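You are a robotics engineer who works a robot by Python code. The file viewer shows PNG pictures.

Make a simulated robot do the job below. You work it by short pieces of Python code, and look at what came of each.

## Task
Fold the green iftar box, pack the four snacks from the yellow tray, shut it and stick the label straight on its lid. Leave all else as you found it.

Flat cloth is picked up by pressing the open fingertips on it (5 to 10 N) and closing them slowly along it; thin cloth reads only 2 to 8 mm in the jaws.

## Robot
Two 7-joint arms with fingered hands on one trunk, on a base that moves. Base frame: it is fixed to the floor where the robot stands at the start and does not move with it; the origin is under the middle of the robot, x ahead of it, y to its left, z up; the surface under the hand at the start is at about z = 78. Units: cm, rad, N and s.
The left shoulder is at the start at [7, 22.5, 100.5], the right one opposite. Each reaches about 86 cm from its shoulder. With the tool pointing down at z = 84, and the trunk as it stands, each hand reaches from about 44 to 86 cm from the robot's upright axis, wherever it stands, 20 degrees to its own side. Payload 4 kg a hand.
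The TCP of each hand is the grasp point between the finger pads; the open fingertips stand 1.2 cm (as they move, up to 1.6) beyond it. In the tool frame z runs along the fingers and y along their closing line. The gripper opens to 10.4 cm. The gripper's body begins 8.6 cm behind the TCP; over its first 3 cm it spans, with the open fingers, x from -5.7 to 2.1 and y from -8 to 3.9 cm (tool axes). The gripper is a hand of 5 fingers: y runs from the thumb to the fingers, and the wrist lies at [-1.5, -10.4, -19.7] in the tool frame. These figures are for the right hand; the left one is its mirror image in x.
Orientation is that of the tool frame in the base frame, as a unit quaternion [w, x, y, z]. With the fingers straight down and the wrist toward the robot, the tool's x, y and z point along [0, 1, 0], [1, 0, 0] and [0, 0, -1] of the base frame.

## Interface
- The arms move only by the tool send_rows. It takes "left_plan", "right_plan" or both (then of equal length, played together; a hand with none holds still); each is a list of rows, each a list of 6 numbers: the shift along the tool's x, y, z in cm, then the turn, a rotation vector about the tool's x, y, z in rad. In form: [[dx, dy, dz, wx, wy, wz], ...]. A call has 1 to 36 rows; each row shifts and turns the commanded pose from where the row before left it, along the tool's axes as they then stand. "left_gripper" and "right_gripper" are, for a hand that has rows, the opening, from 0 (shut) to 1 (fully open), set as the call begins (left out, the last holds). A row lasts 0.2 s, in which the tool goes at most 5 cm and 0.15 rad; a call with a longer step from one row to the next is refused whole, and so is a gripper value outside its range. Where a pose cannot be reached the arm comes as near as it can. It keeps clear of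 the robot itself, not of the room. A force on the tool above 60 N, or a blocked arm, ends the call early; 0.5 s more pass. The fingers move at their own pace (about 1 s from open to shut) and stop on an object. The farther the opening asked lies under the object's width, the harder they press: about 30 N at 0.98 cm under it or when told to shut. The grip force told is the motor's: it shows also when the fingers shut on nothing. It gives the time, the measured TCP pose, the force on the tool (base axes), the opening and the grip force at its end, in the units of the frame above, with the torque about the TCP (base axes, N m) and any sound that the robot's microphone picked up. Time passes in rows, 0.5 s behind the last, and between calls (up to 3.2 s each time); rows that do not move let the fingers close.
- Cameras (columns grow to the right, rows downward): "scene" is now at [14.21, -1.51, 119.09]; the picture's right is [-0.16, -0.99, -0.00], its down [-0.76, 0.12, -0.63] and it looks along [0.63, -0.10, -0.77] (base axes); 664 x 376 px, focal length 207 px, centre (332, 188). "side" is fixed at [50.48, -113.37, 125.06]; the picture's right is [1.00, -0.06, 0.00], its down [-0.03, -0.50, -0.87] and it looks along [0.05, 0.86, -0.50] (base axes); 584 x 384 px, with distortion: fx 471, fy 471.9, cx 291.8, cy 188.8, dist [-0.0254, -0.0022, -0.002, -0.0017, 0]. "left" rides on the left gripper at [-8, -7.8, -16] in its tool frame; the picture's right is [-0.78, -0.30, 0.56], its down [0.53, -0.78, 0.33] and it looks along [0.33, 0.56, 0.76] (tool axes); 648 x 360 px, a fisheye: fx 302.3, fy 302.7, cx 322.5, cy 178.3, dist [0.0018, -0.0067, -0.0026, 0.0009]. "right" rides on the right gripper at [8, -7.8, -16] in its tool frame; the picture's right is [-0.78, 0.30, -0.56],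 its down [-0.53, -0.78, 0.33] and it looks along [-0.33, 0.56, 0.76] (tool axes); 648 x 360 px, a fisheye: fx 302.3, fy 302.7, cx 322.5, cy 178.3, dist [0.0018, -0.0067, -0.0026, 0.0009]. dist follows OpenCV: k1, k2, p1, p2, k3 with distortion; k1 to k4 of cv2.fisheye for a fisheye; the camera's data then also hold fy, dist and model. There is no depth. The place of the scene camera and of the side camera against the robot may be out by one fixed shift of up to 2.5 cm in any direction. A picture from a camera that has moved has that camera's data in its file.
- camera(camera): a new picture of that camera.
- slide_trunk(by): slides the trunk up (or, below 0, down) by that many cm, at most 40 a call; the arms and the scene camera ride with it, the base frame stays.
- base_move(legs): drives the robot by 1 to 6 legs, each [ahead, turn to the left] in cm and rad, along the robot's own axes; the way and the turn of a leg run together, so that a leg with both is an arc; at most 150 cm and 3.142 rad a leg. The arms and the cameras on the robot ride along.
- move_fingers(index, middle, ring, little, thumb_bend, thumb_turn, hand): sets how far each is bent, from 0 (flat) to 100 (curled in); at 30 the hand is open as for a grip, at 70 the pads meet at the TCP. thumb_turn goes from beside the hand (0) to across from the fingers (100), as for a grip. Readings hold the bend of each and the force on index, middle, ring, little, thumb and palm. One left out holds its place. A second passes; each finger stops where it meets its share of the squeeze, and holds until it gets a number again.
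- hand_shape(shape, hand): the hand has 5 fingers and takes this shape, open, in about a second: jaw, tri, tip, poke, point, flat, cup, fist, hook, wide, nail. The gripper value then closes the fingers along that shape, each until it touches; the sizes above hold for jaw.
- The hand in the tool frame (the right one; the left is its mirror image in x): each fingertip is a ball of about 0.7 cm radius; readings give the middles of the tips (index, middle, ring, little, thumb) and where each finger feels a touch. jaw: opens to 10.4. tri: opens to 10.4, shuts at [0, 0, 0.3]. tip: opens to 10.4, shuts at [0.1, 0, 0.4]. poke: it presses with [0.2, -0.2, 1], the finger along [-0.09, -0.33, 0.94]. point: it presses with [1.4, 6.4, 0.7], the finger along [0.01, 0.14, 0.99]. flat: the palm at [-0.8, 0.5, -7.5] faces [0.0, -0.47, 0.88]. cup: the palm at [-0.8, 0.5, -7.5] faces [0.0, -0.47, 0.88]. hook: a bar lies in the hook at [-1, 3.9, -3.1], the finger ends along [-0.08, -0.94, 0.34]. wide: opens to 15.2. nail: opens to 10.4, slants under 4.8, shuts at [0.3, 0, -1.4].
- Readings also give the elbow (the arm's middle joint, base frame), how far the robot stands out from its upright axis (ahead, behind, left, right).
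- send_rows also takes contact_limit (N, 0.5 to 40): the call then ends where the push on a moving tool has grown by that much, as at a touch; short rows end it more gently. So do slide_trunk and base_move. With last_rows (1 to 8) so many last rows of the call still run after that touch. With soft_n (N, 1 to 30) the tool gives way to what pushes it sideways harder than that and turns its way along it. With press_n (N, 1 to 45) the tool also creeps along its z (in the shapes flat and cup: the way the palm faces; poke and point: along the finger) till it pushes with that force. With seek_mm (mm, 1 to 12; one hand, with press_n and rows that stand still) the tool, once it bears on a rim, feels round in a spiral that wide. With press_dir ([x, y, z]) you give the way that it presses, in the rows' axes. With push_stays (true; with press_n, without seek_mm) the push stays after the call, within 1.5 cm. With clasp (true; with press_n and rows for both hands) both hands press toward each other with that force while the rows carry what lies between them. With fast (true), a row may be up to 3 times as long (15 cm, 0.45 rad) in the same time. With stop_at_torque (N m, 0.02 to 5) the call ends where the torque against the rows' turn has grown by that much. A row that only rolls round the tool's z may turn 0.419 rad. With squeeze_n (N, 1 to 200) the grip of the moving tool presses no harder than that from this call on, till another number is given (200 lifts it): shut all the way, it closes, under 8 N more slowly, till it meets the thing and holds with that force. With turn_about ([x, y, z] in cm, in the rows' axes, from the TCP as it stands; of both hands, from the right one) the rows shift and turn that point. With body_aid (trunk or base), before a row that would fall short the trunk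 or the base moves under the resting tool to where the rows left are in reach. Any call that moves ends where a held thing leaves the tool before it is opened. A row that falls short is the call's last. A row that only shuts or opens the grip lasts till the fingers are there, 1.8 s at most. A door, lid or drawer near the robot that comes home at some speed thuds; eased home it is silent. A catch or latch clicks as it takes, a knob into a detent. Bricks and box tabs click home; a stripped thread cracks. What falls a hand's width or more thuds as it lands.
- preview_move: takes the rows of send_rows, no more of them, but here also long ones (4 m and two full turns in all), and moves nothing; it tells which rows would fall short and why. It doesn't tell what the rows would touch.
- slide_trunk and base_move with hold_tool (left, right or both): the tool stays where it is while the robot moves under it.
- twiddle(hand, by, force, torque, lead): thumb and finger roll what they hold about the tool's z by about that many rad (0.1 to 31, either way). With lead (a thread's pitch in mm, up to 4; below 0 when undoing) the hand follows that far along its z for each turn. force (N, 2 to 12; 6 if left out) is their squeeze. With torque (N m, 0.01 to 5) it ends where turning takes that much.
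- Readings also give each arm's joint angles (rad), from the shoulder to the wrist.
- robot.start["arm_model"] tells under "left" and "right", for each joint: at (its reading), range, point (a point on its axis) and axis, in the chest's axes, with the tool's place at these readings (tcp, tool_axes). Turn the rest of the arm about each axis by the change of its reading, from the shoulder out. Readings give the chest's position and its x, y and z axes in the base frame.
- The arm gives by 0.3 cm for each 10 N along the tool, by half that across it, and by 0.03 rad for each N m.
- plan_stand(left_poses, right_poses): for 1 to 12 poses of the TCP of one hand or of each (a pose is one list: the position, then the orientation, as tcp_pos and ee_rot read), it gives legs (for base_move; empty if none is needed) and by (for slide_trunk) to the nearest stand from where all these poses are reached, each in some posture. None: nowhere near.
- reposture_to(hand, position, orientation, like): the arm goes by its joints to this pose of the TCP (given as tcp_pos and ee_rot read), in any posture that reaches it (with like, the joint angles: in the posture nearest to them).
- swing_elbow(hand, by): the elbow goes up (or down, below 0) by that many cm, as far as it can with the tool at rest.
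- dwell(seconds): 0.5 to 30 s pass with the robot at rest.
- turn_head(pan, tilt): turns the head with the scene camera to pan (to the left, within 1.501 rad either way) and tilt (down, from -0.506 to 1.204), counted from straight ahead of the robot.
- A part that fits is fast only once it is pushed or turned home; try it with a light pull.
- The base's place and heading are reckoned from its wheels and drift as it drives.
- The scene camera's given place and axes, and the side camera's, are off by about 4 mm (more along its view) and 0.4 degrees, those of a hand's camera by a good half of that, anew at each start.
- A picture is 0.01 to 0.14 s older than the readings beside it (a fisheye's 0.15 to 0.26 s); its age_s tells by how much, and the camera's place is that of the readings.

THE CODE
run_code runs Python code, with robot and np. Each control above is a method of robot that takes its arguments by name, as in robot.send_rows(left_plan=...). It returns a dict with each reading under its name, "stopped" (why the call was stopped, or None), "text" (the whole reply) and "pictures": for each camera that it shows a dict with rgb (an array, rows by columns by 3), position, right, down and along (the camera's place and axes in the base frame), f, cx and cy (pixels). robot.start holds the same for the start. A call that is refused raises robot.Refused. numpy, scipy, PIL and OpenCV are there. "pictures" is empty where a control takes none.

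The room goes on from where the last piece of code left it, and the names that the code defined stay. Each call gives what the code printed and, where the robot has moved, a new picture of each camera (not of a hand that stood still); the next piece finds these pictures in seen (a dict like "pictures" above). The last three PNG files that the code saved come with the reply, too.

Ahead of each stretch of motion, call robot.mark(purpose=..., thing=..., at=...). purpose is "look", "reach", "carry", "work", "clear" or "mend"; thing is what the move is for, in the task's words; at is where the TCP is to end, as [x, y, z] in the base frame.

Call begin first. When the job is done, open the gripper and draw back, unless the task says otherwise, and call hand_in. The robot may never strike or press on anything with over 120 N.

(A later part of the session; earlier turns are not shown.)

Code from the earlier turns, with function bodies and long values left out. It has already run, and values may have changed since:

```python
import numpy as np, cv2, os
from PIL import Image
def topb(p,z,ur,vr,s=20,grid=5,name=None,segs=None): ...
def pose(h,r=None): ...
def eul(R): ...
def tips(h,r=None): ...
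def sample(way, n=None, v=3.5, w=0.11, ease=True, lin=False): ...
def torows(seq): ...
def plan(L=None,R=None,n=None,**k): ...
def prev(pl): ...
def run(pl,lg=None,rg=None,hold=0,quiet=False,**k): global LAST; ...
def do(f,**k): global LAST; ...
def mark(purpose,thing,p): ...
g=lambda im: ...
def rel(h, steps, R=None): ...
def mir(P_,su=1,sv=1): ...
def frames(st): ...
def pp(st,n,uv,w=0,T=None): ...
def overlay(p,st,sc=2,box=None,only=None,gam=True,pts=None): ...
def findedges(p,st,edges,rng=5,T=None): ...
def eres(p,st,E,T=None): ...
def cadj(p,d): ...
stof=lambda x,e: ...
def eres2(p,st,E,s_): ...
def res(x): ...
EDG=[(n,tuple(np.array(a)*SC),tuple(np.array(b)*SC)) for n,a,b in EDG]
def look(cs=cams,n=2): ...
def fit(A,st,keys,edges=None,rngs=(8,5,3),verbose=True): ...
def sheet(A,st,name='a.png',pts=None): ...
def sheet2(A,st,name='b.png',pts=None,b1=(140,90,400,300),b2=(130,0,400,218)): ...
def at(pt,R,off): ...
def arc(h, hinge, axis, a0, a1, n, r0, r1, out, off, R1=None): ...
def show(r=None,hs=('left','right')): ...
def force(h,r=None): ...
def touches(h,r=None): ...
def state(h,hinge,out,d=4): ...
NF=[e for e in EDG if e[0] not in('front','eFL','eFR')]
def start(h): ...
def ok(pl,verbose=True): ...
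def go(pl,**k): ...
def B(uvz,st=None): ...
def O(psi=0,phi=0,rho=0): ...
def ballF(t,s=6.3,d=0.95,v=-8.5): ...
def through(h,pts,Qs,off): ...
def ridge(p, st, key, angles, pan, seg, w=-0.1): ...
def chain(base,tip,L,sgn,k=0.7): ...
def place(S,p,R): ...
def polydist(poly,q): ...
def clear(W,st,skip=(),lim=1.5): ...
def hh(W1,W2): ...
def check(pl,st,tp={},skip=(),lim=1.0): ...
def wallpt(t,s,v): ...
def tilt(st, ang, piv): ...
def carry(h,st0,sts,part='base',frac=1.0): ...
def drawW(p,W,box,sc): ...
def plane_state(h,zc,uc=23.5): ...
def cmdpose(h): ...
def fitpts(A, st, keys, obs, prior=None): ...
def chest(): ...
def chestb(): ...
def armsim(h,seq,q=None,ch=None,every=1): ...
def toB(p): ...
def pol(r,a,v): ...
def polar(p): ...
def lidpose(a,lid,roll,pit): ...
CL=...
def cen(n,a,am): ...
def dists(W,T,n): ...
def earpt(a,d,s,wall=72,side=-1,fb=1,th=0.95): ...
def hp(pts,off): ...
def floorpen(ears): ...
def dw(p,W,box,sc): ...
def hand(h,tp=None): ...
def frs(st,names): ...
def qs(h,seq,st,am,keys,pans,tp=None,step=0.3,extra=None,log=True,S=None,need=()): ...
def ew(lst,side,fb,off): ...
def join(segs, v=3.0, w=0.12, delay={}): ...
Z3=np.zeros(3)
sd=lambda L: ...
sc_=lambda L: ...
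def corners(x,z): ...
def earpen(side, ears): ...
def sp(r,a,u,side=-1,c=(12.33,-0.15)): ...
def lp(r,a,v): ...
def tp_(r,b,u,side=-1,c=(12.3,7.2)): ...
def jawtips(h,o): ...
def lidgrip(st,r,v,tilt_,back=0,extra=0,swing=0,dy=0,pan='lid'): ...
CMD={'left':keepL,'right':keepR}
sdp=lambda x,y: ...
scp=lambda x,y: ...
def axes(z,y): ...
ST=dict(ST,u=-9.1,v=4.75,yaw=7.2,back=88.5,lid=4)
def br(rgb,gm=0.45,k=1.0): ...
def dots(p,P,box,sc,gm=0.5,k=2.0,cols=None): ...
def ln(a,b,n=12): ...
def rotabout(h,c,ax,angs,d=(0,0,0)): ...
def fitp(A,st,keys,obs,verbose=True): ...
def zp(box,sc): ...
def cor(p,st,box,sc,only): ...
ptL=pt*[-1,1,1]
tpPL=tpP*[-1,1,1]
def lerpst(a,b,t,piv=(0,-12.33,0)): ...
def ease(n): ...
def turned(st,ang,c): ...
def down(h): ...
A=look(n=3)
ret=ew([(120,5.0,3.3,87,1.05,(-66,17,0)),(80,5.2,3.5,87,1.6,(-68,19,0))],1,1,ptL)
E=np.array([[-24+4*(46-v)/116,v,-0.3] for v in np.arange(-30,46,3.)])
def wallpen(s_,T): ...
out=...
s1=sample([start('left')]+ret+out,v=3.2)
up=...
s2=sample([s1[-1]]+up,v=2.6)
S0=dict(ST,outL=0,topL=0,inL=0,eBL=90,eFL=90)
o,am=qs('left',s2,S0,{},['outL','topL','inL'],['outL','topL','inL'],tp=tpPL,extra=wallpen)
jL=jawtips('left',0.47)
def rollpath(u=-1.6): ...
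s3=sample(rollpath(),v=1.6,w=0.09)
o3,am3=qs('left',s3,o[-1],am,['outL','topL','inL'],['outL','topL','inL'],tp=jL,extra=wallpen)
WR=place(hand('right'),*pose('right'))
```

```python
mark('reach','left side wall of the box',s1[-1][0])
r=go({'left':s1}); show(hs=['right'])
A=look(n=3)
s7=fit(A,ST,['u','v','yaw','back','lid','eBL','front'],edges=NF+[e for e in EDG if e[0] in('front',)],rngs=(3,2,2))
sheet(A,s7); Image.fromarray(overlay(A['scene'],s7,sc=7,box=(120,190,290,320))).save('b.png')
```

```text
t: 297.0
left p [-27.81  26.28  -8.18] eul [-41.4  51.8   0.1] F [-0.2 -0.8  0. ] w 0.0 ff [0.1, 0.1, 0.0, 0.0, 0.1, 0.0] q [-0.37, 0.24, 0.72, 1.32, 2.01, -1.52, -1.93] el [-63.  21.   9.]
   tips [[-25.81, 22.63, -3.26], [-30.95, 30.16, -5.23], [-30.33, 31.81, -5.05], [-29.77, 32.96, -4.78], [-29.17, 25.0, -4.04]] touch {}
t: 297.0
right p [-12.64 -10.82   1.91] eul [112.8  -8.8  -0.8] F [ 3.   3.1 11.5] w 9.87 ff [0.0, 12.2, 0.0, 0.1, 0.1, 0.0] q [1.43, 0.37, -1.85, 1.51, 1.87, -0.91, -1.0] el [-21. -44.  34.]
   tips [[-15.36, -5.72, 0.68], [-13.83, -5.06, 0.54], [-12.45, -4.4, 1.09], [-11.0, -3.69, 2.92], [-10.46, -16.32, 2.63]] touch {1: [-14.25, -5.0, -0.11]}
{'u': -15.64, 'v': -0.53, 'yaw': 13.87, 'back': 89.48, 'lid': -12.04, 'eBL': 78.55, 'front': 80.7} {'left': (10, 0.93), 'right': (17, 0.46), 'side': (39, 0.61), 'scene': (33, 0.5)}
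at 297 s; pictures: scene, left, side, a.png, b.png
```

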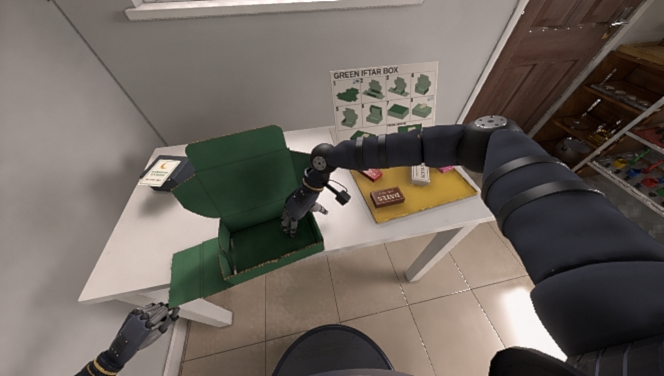

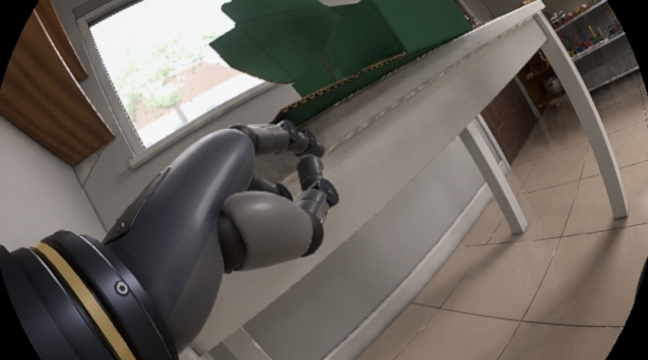

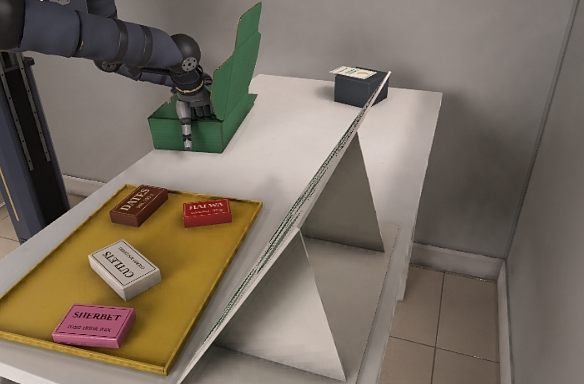

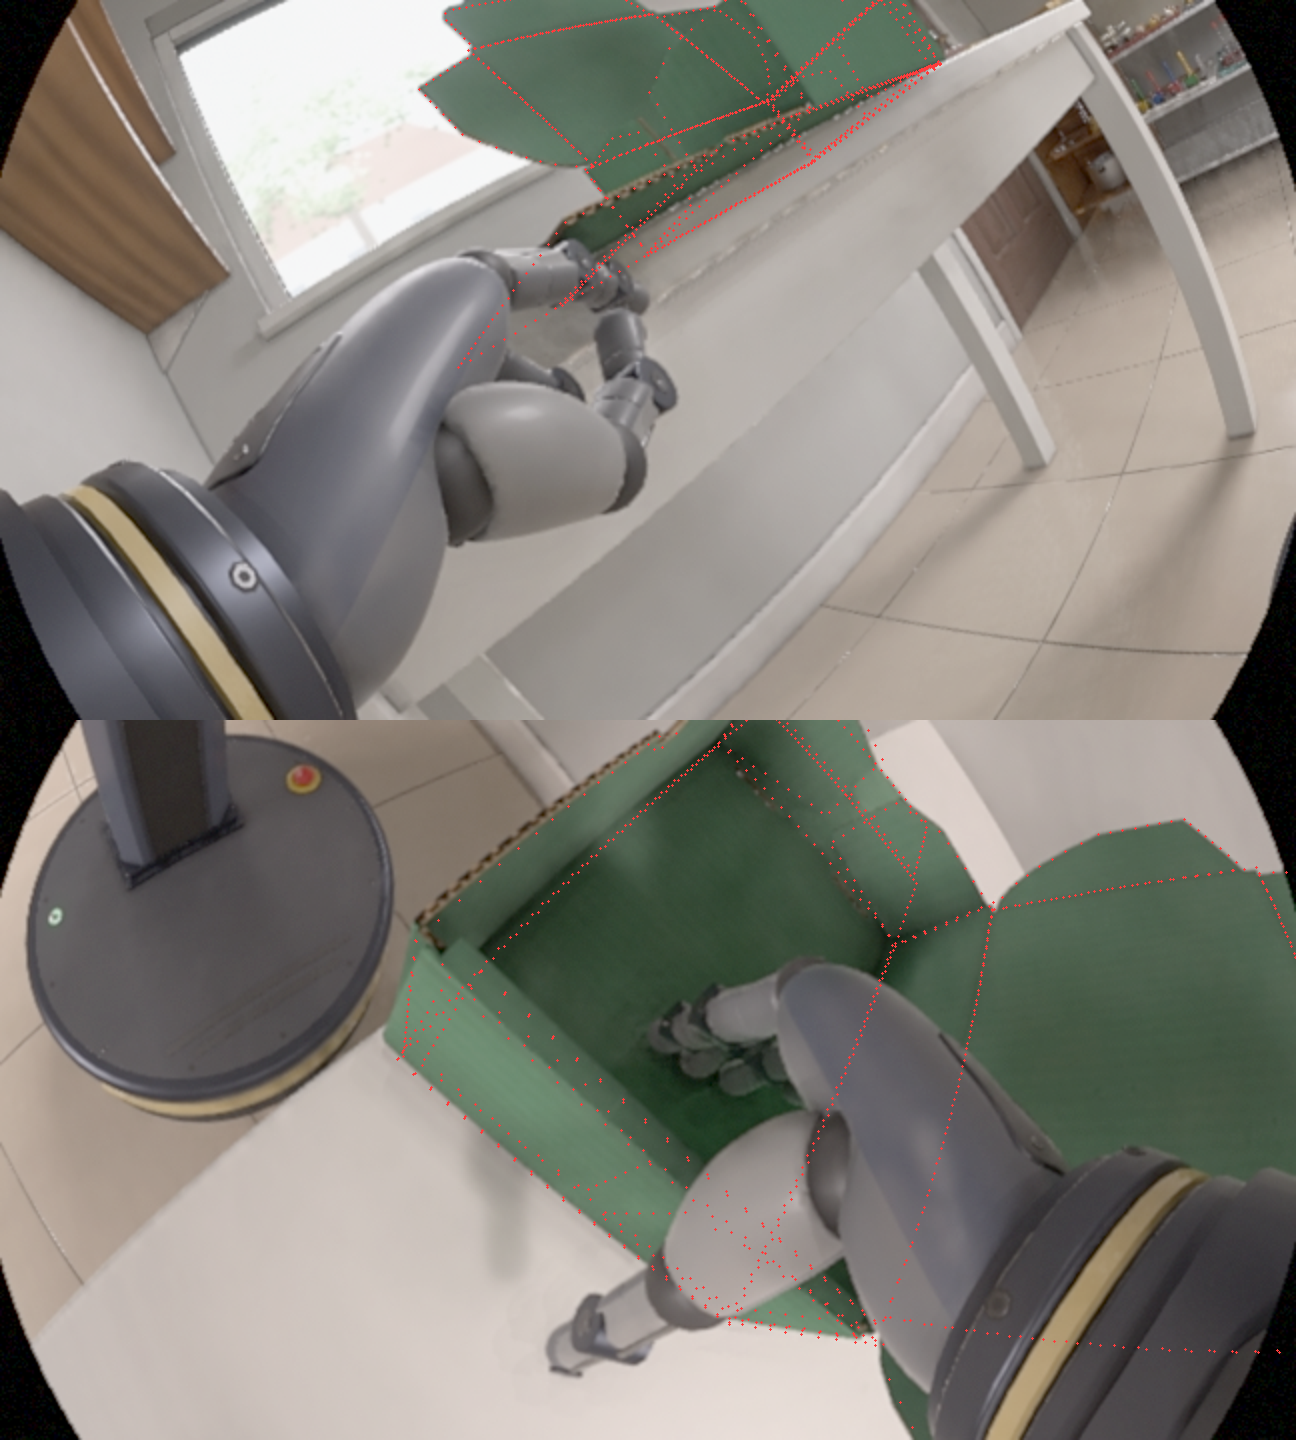

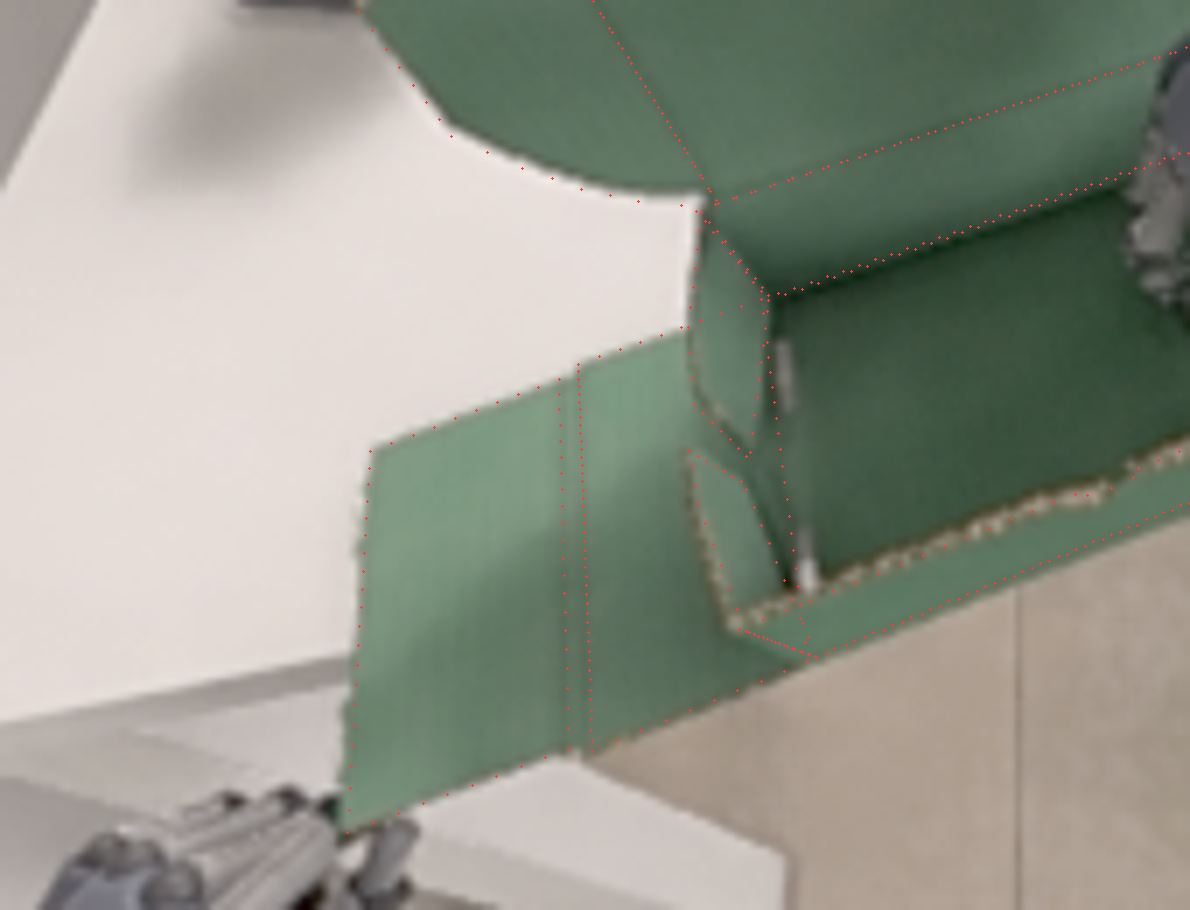

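```python
mark('work','left side wall of the box',s2[-1][0])
r=go({'left':s2[:7]}); show(hs=['right'])
A=look(n=3)
sx=dict(ST,**{k:o[5][k] for k in ('outL','topL','inL')})
sheet(A,sx); Image.fromarray(overlay(A['scene'],sx,sc=6,box=(120,170,320,320))).save('b.png')
```

```text
t: 299.5
left p [-25.77  23.33   4.63] eul [-55.5  39.3   0. ] F [-0.9  0.6 -0.8] w 0.0 ff [1.3, 0.0, 0.1, 0.0, 0.1, 0.0] q [-0.44, 0.44, 0.66, 1.83, 1.92, -1.44, -1.42] el [-64.  27.  11.]
   tips [[-24.16, 18.5, 8.58], [-27.43, 27.24, 8.58], [-26.4, 28.64, 8.89], [-25.53, 29.56, 9.22], [-26.88, 21.67, 8.71]] touch {0: [-24.06, 17.78, 8.45]}
t: 299.5
right p [-12.73 -10.86   1.95] eul [113.   -8.8  -0.6] F [-0.   1.2 13.1] w 9.87 ff [0.0, 13.5, 0.0, 0.0, 0.1, 0.1] q [1.43, 0.37, -1.85, 1.52, 1.88, -0.91, -1.0] el [-22. -44.  33.]
   tips [[-15.47, -5.78, 0.72], [-13.95, -5.11, 0.57], [-12.57, -4.44, 1.12], [-11.12, -3.73, 2.95], [-10.53, -16.35, 2.67]] touch {1: [-14.13, -5.07, -0.07]}
at 299 s; pictures: scene, left, side, a.png, b.png
```

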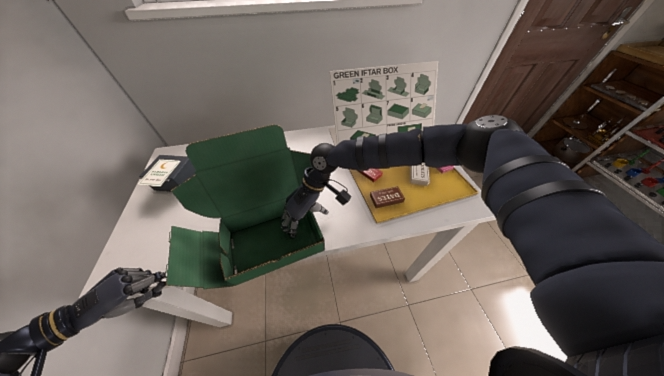

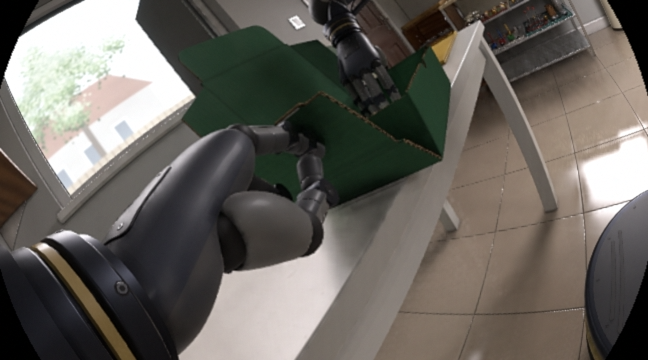

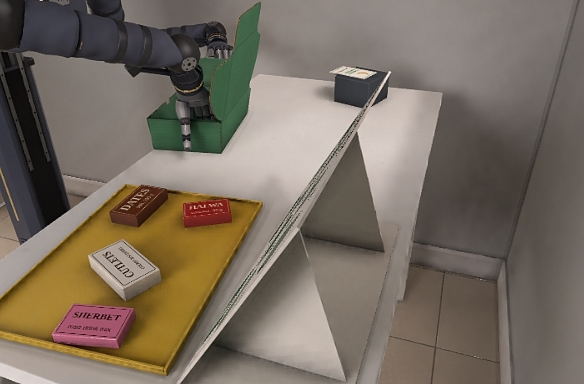

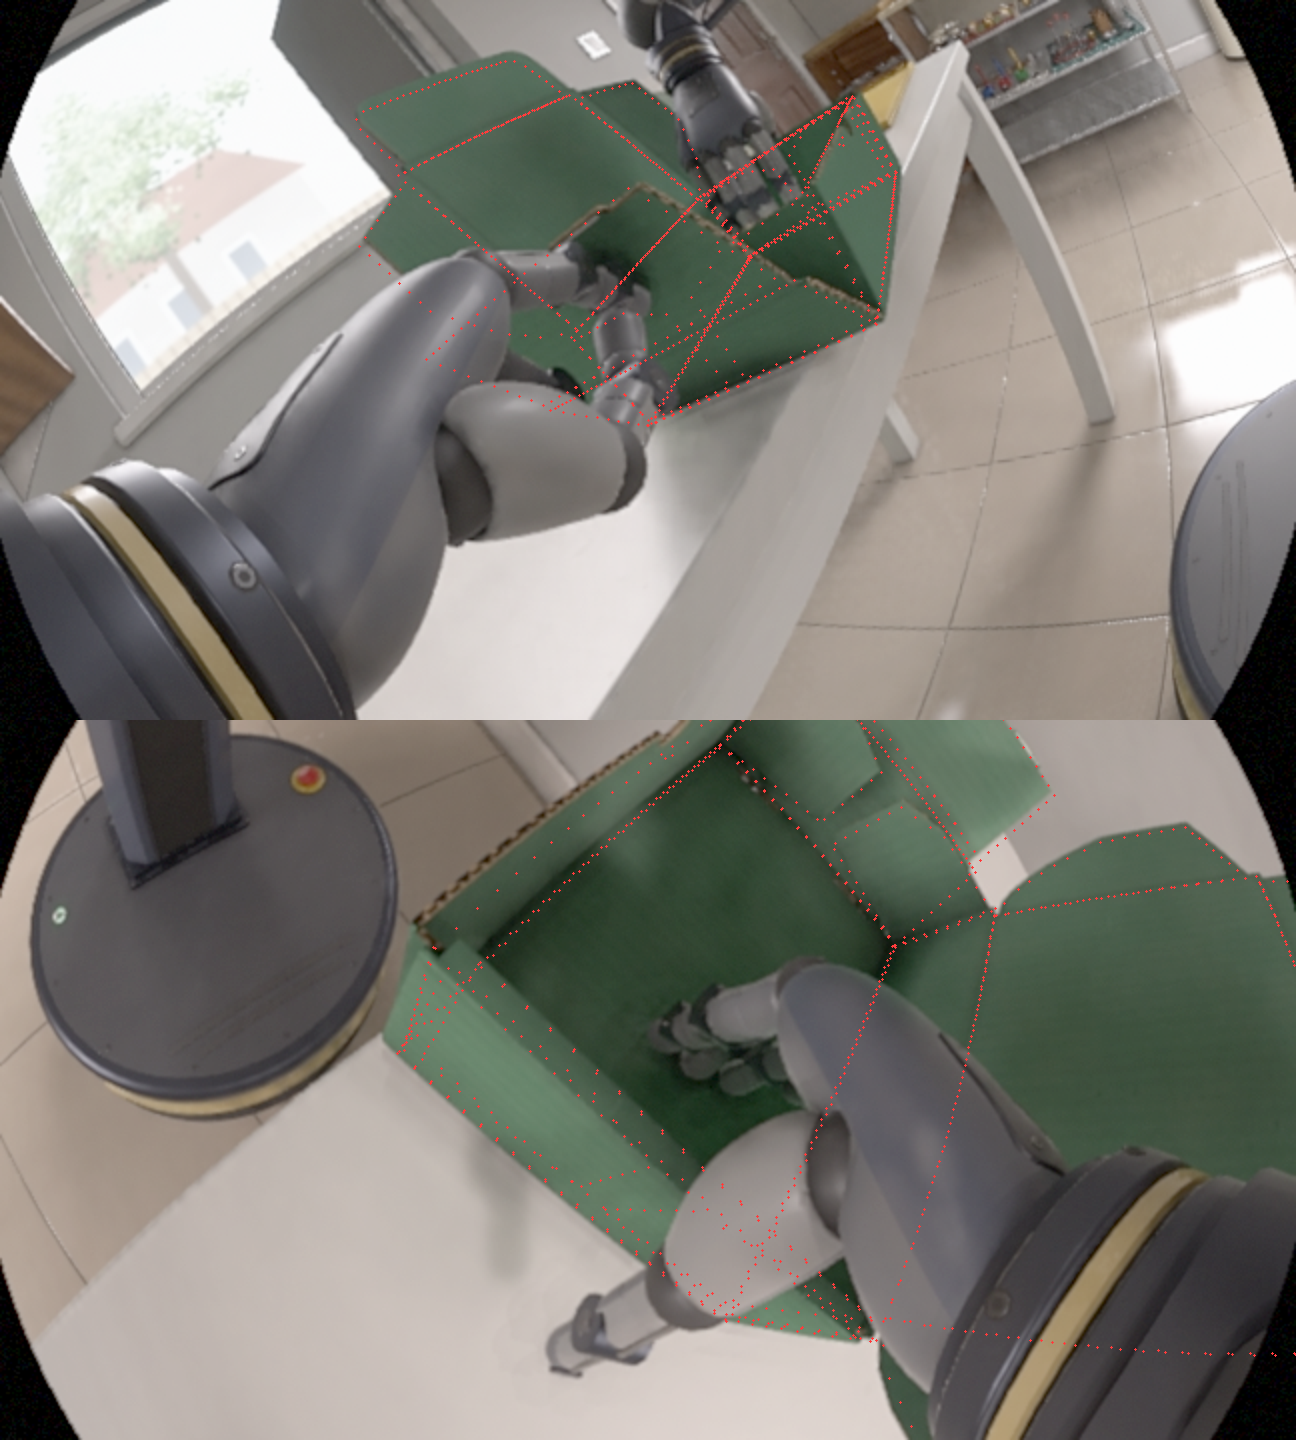

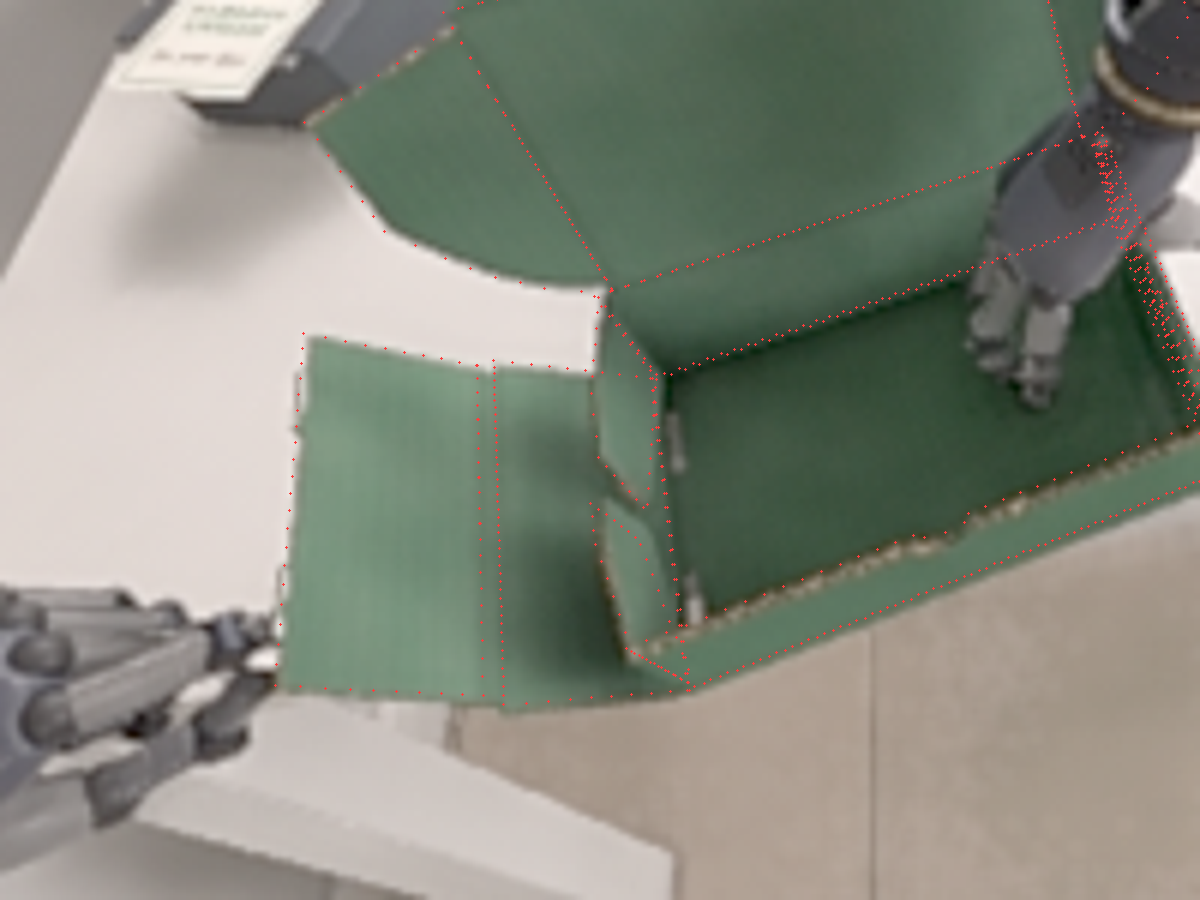

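```python
r=go({'left':s2[6:]})
keep=CMD['left']
r=do('hand_shape',shape='jaw',hand='left'); show(); CMD['left']=keep
A=look(n=3)
sx=dict(ST,eBL=90,eFL=90,**{k:o[-1][k] for k in ('outL','topL','inL')})
sheet(A,sx); sheet2(A,sx,b1=(140,150,340,320),b2=(120,20,300,170))
print([toB(t).round(1).tolist() for t in tips('left')])
```

```text
t: 301.0
left p [-21.09  16.18   9.27] eul [-76.4  23.8   0.3] F [-0.3  1.5  0.9] w 0.0 ff [1.6, 0.0, 0.1, 0.1, 0.0, 0.0] q [-0.12, 0.72, 0.28, 1.95, 1.77, -1.49, -1.13] el [-53.  34.  14.]
   tips [[-21.17, 10.3, 11.76], [-20.97, 19.24, 14.19], [-19.49, 20.08, 14.65], [-18.33, 20.54, 15.05], [-22.48, 13.99, 12.99]] touch {0: [-20.67, 9.58, 11.65]}
t: 301.9
left p [-21.09  16.15   9.25] eul [-76.4  23.9   0.4] F [-0.6  1.7  1.1] w 9.6 ff [1.6, 0.1, 0.0, 0.0, 0.1, 0.0] q [-0.13, 0.72, 0.28, 1.95, 1.78, -1.49, -1.13] el [-54.  34.  14.]
   tips [[-20.63, 10.67, 11.3], [-18.93, 11.64, 10.84], [-17.21, 11.88, 11.27], [-15.95, 13.57, 12.46], [-22.41, 20.97, 6.74]] touch {0: [-20.52, 9.91, 11.24]}
right p [-12.72 -10.87   1.95] eul [112.9  -9.2  -0.7] F [ 3.1  0.  12.6] w 9.82 ff [0.1, 12.4, 0.0, 0.0, 0.1, 0.0] q [1.43, 0.37, -1.86, 1.52, 1.87, -0.91, -0.99] el [-22. -43.  34.]
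   tips [[-15.45, -5.79, 0.68], [-13.91, -5.13, 0.6], [-12.55, -4.45, 1.09], [-11.1, -3.73, 2.91], [-10.53, -16.36, 2.71]] touch {1: [-14.16, -5.14, -0.13]}
[[-2.1, 11.9, 11.3], [-0.2, 12.5, 10.8], [1.6, 12.3, 11.3], [3.2, 13.7, 12.5], [-1.4, 22.4, 6.7]]
at 302 s; pictures: scene, left, side, a.png, b.png
```

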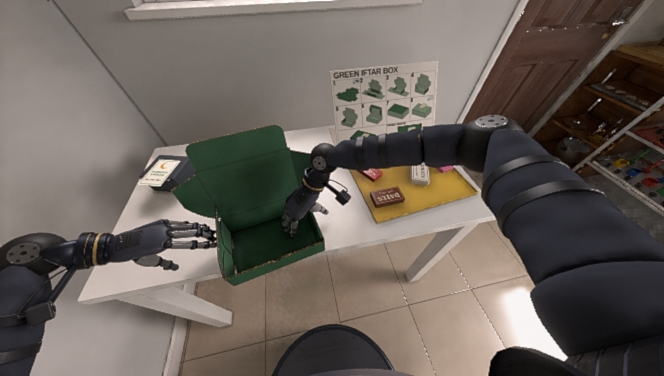

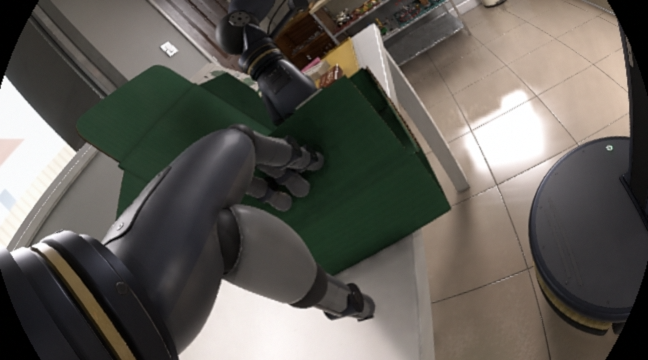

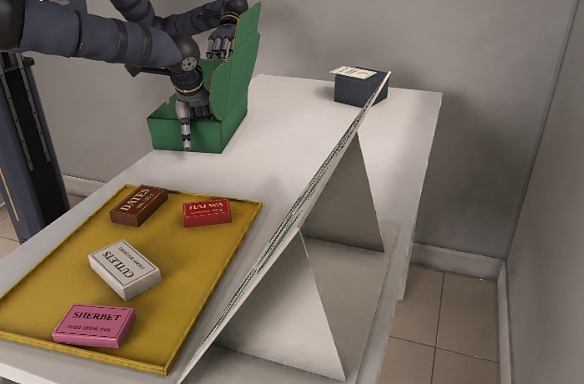

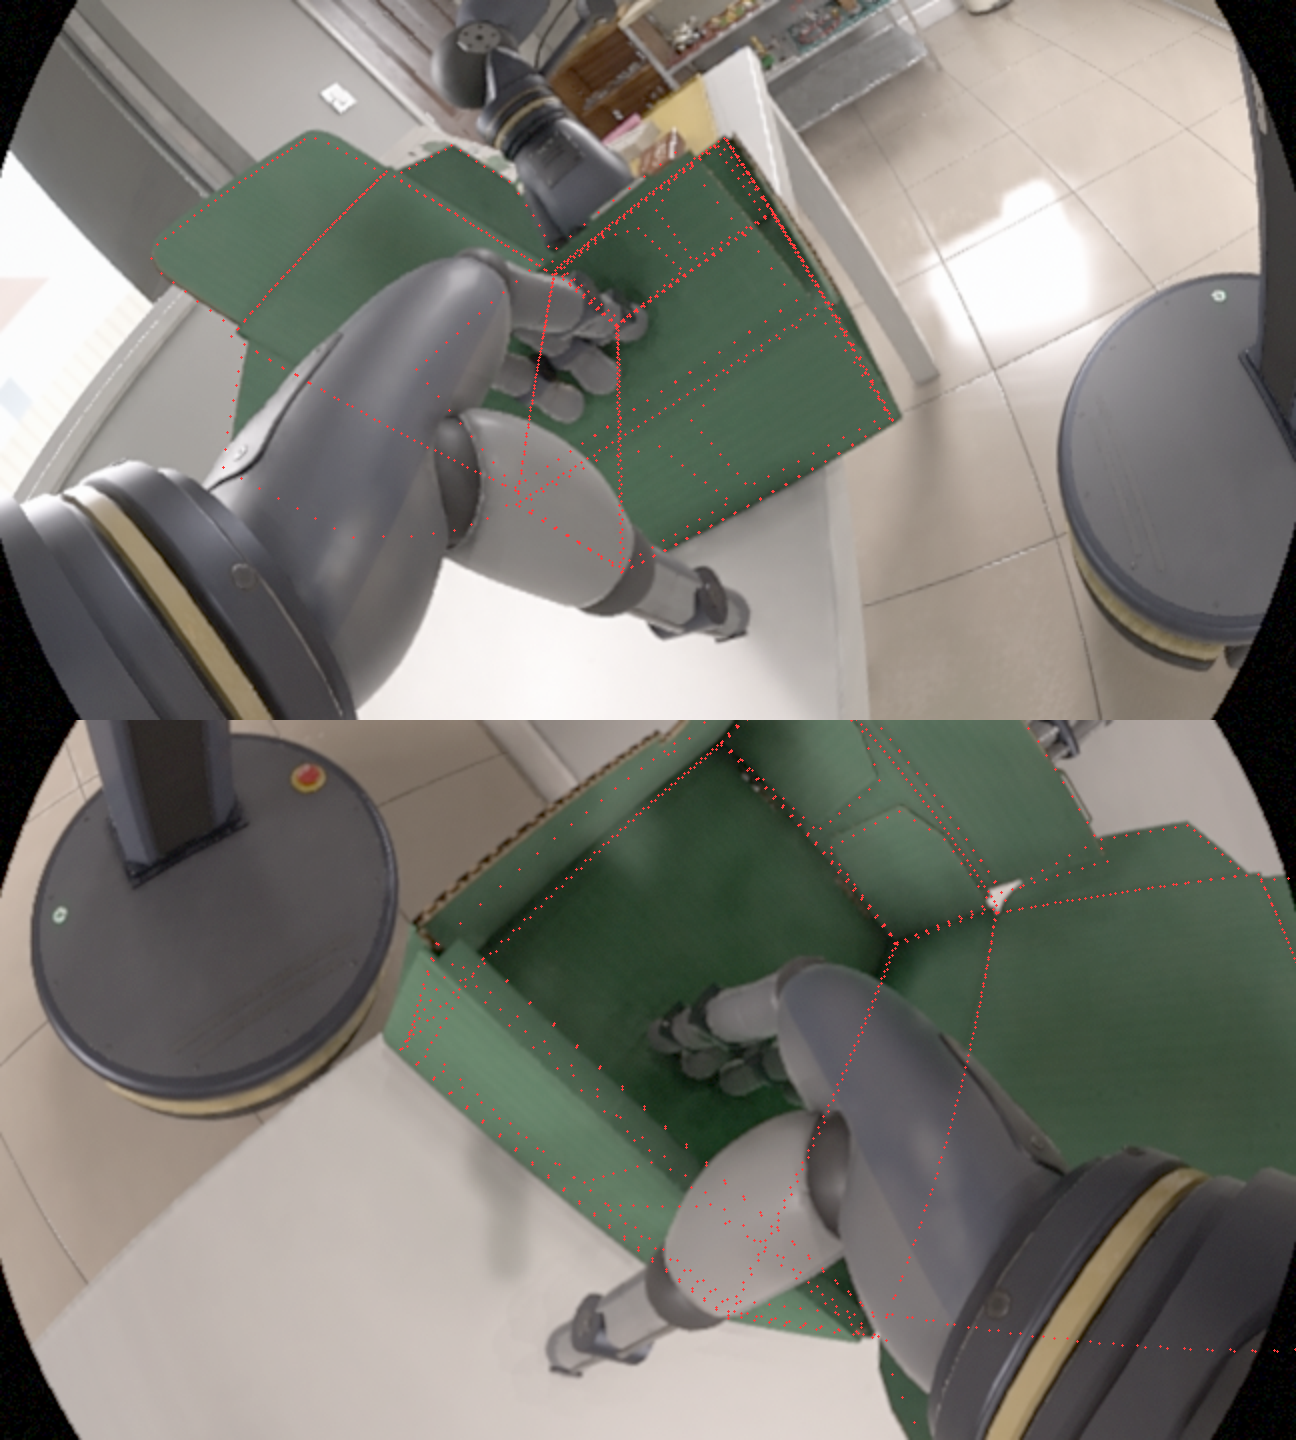

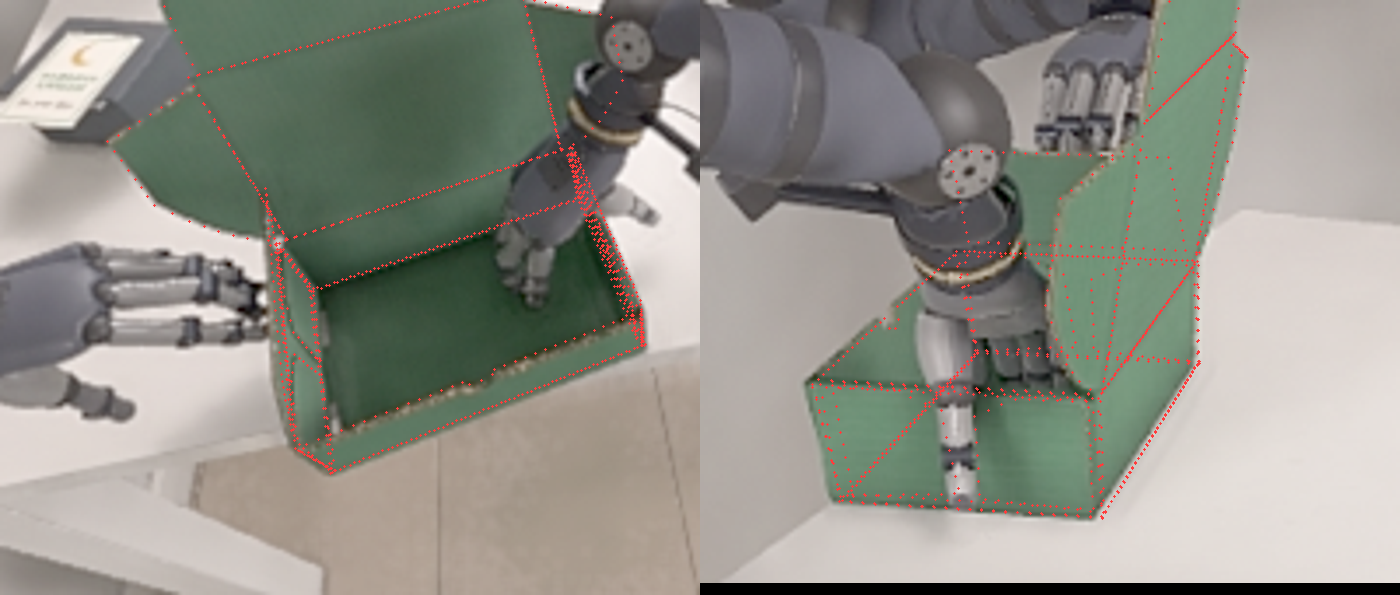

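```python
a=zp((0,0),2)
obs=[('left','outL',(-7.96,12.33,-.22),a(902,415)),('left','inL',(-7.28,27.45,-.22),a(692,152)),('left','flL',(30.63,11.27),a(238,328)),('left','front',(-15.24,12.08,-.22),a(841,302)),('left','outL',(-7.96,19.66,-.22),a(829,305)),
('right','outR',(-7.96,-12.33,-.22),a(384,318)),('right','flL',(27.7,17.54),a(1187,102)),('right','inL',(7.28,27.45),a(1105,132)),('right','outR',(7.96,-12.33,-.22),a(862,621))]
s7=fitp(A,sx,['u','v','yaw','front','lid','topL'],obs)
print(toB(pose('left')[0]),toB(CMD['left'][0]))
```

```text
{'u': -16.38, 'v': -0.63, 'yaw': 12.98, 'front': 86.52, 'lid': -9.84, 'topL': 6.32} res [[1.0, 2.1], [-2.8, -3.0], [0.3, 0.6], [-0.6, -2.6], [-0.4, 0.7], [0.0, 0.9], [-0.4, -0.5], [0.3, -0.0], [-73.8, -12.4]]
[-1.21521392 17.36752218  9.25      ] [-1.3        17.41258146  9.22634322]
at 302 s; pictures: none, as the robot has not moved
```

```python
ST.update(u=-16.25,v=-0.6,yaw=13.1,front=86,eBL=90,eFL=90,outL=91,topL=7,inL=6)
w=hp([(-1.2,14.6,10.8,-90,24,0),(-1.2,12.4,10.1,-90,24,0),(-1.2,10.7,8.7,-90,23,0),(-1.2,10.3,7.3,-90,19,0)],Z3)
pl=plan(L=w,v=1.3)
mark('work','left inner wall of the box',pl['left'][-1][0])
r=go(pl,lg=0.47); show(hs=['right'])
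print([toB(t).round(1).tolist() for t in tips('left')],{i:toB(t).round(1).tolist() for i,t in touches('left').items()})
A=look(n=3)
sx=dict(ST,outL=89,topL=70,inL=25)
sheet(A,sx); sheet2(A,sx,b1=(140,150,340,320),b2=(120,20,300,170))
```

```text
t: 304.4
left p [-19.62   9.11   7.4 ] eul [-76.9  19.1   0.2] F [-0.8  0.5  1.9] w 4.95 ff [0.0, 1.9, 0.0, 0.0, 0.2, 0.0] q [-0.0, 0.67, 0.02, 2.04, 1.56, -1.39, -0.97] el [-51.  32.  12.]
   tips [[-19.46, 5.89, 8.06], [-17.86, 6.19, 8.15], [-16.36, 6.82, 8.45], [-14.9, 7.36, 9.67], [-20.31, 11.96, 6.05]] touch {1: [-17.96, 5.98, 7.23]}
t: 304.4
right p [-12.67 -10.96   2.  ] eul [113.   -9.1  -0.5] F [ 1.7 -0.1 13. ] w 9.89 ff [0.1, 12.5, 0.0, 0.1, 0.1, 0.0] q [1.43, 0.37, -1.85, 1.52, 1.87, -0.92, -1.0] el [-22. -43.  34.]
   tips [[-15.41, -5.89, 0.75], [-13.87, -5.23, 0.66], [-12.5, -4.55, 1.14], [-11.06, -3.83, 2.97], [-10.47, -16.46, 2.75]] touch {1: [-14.17, -5.12, -0.06]}
[[-1.7, 7.0, 8.1], [-0.0, 7.0, 8.1], [1.6, 7.2, 8.4], [3.1, 7.4, 9.7], [-1.1, 13.2, 6.0]] {1: [-0.2, 6.8, 7.2]}
at 304 s; pictures: scene, left, side, a.png, b.png
```

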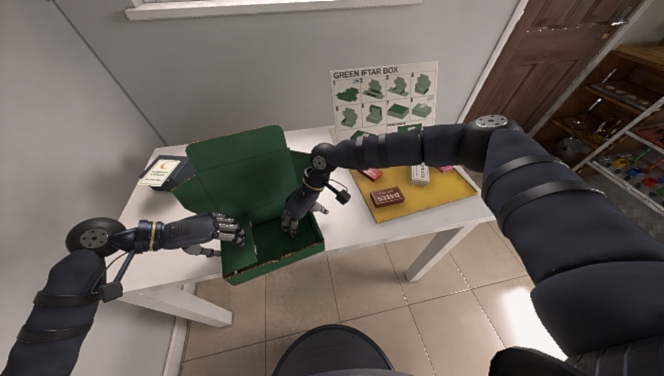

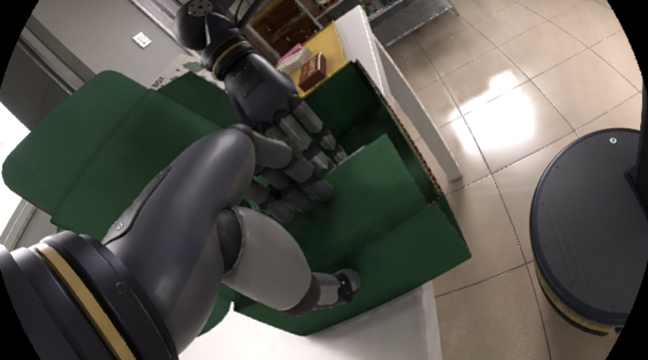

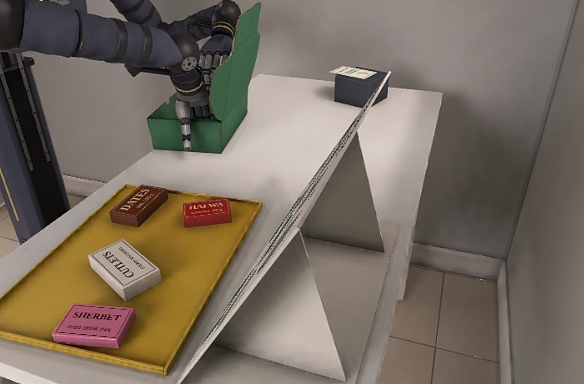

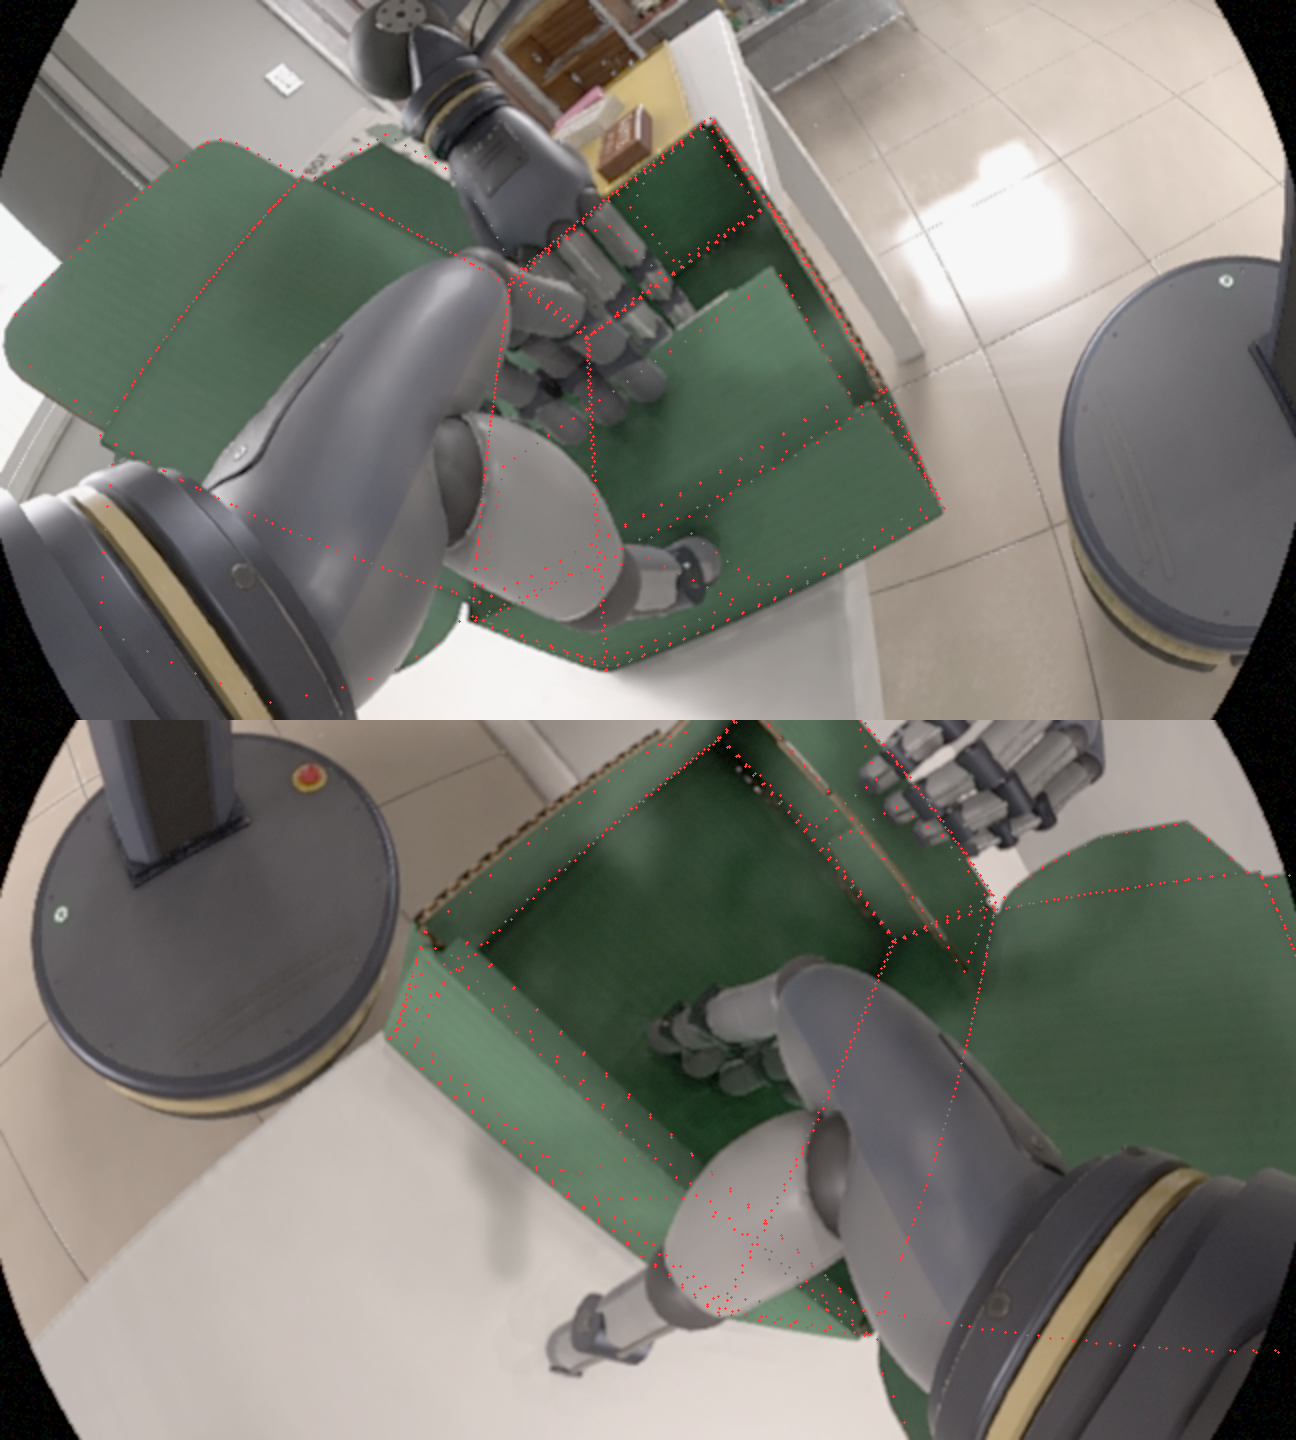

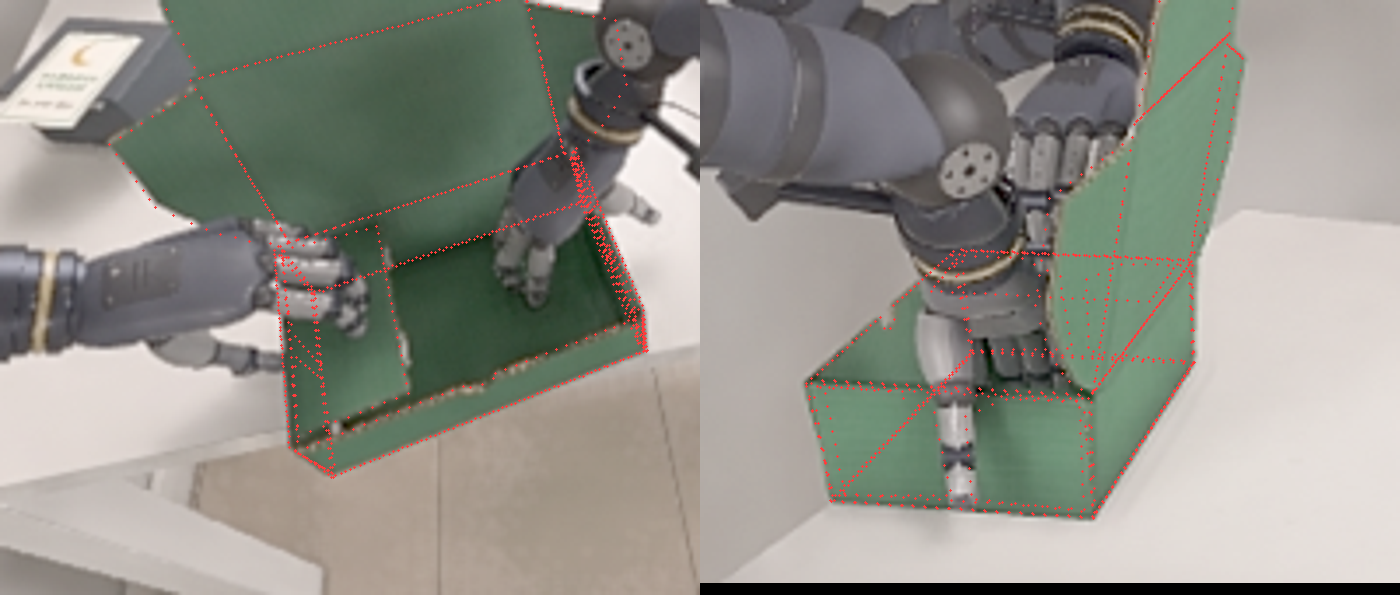

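```python
w=hp([(-1.2,10.2,5.6,-90,11,0),(-1.2,10.25,3.6,-90,2,0)],Z3)
pl=plan(L=w,v=1.3)
mark('work','left inner wall of the box',pl['left'][-1][0])
r=go(pl)
print([toB(t).round(1).tolist() for t in tips('left')],{i:toB(t).round(1).tolist() for i,t in touches('left').items()})
A=look(n=3)
sx=dict(ST,outL=88,topL=90,inL=55)
sheet(A,sx)
```

```text
t: 305.6
left p [-19.61   9.     3.64] eul [-76.9   1.8   0.1] F [ 0.6 -1.1  3.4] w 4.93 ff [1.0, 1.2, 0.0, 0.1, 0.1, 0.0] q [0.12, 0.7, -0.2, 2.06, 1.27, -1.45, -0.79] el [-47.  33.  13.]
   tips [[-19.43, 5.72, 3.33], [-17.76, 6.13, 3.31], [-16.3, 6.53, 3.75], [-14.76, 6.72, 4.97], [-20.37, 12.1, 3.22]] touch {0: [-19.5, 6.24, 2.93], 1: [-17.78, 6.38, 2.76]}
[[-1.7, 6.9, 3.3], [0.1, 6.9, 3.3], [1.6, 7.0, 3.8], [3.1, 6.8, 5.0], [-1.1, 13.3, 3.2]] {0: [-1.6, 7.4, 2.9], 1: [0.1, 7.1, 2.8]}
at 306 s; pictures: scene, left, side, a.png
```

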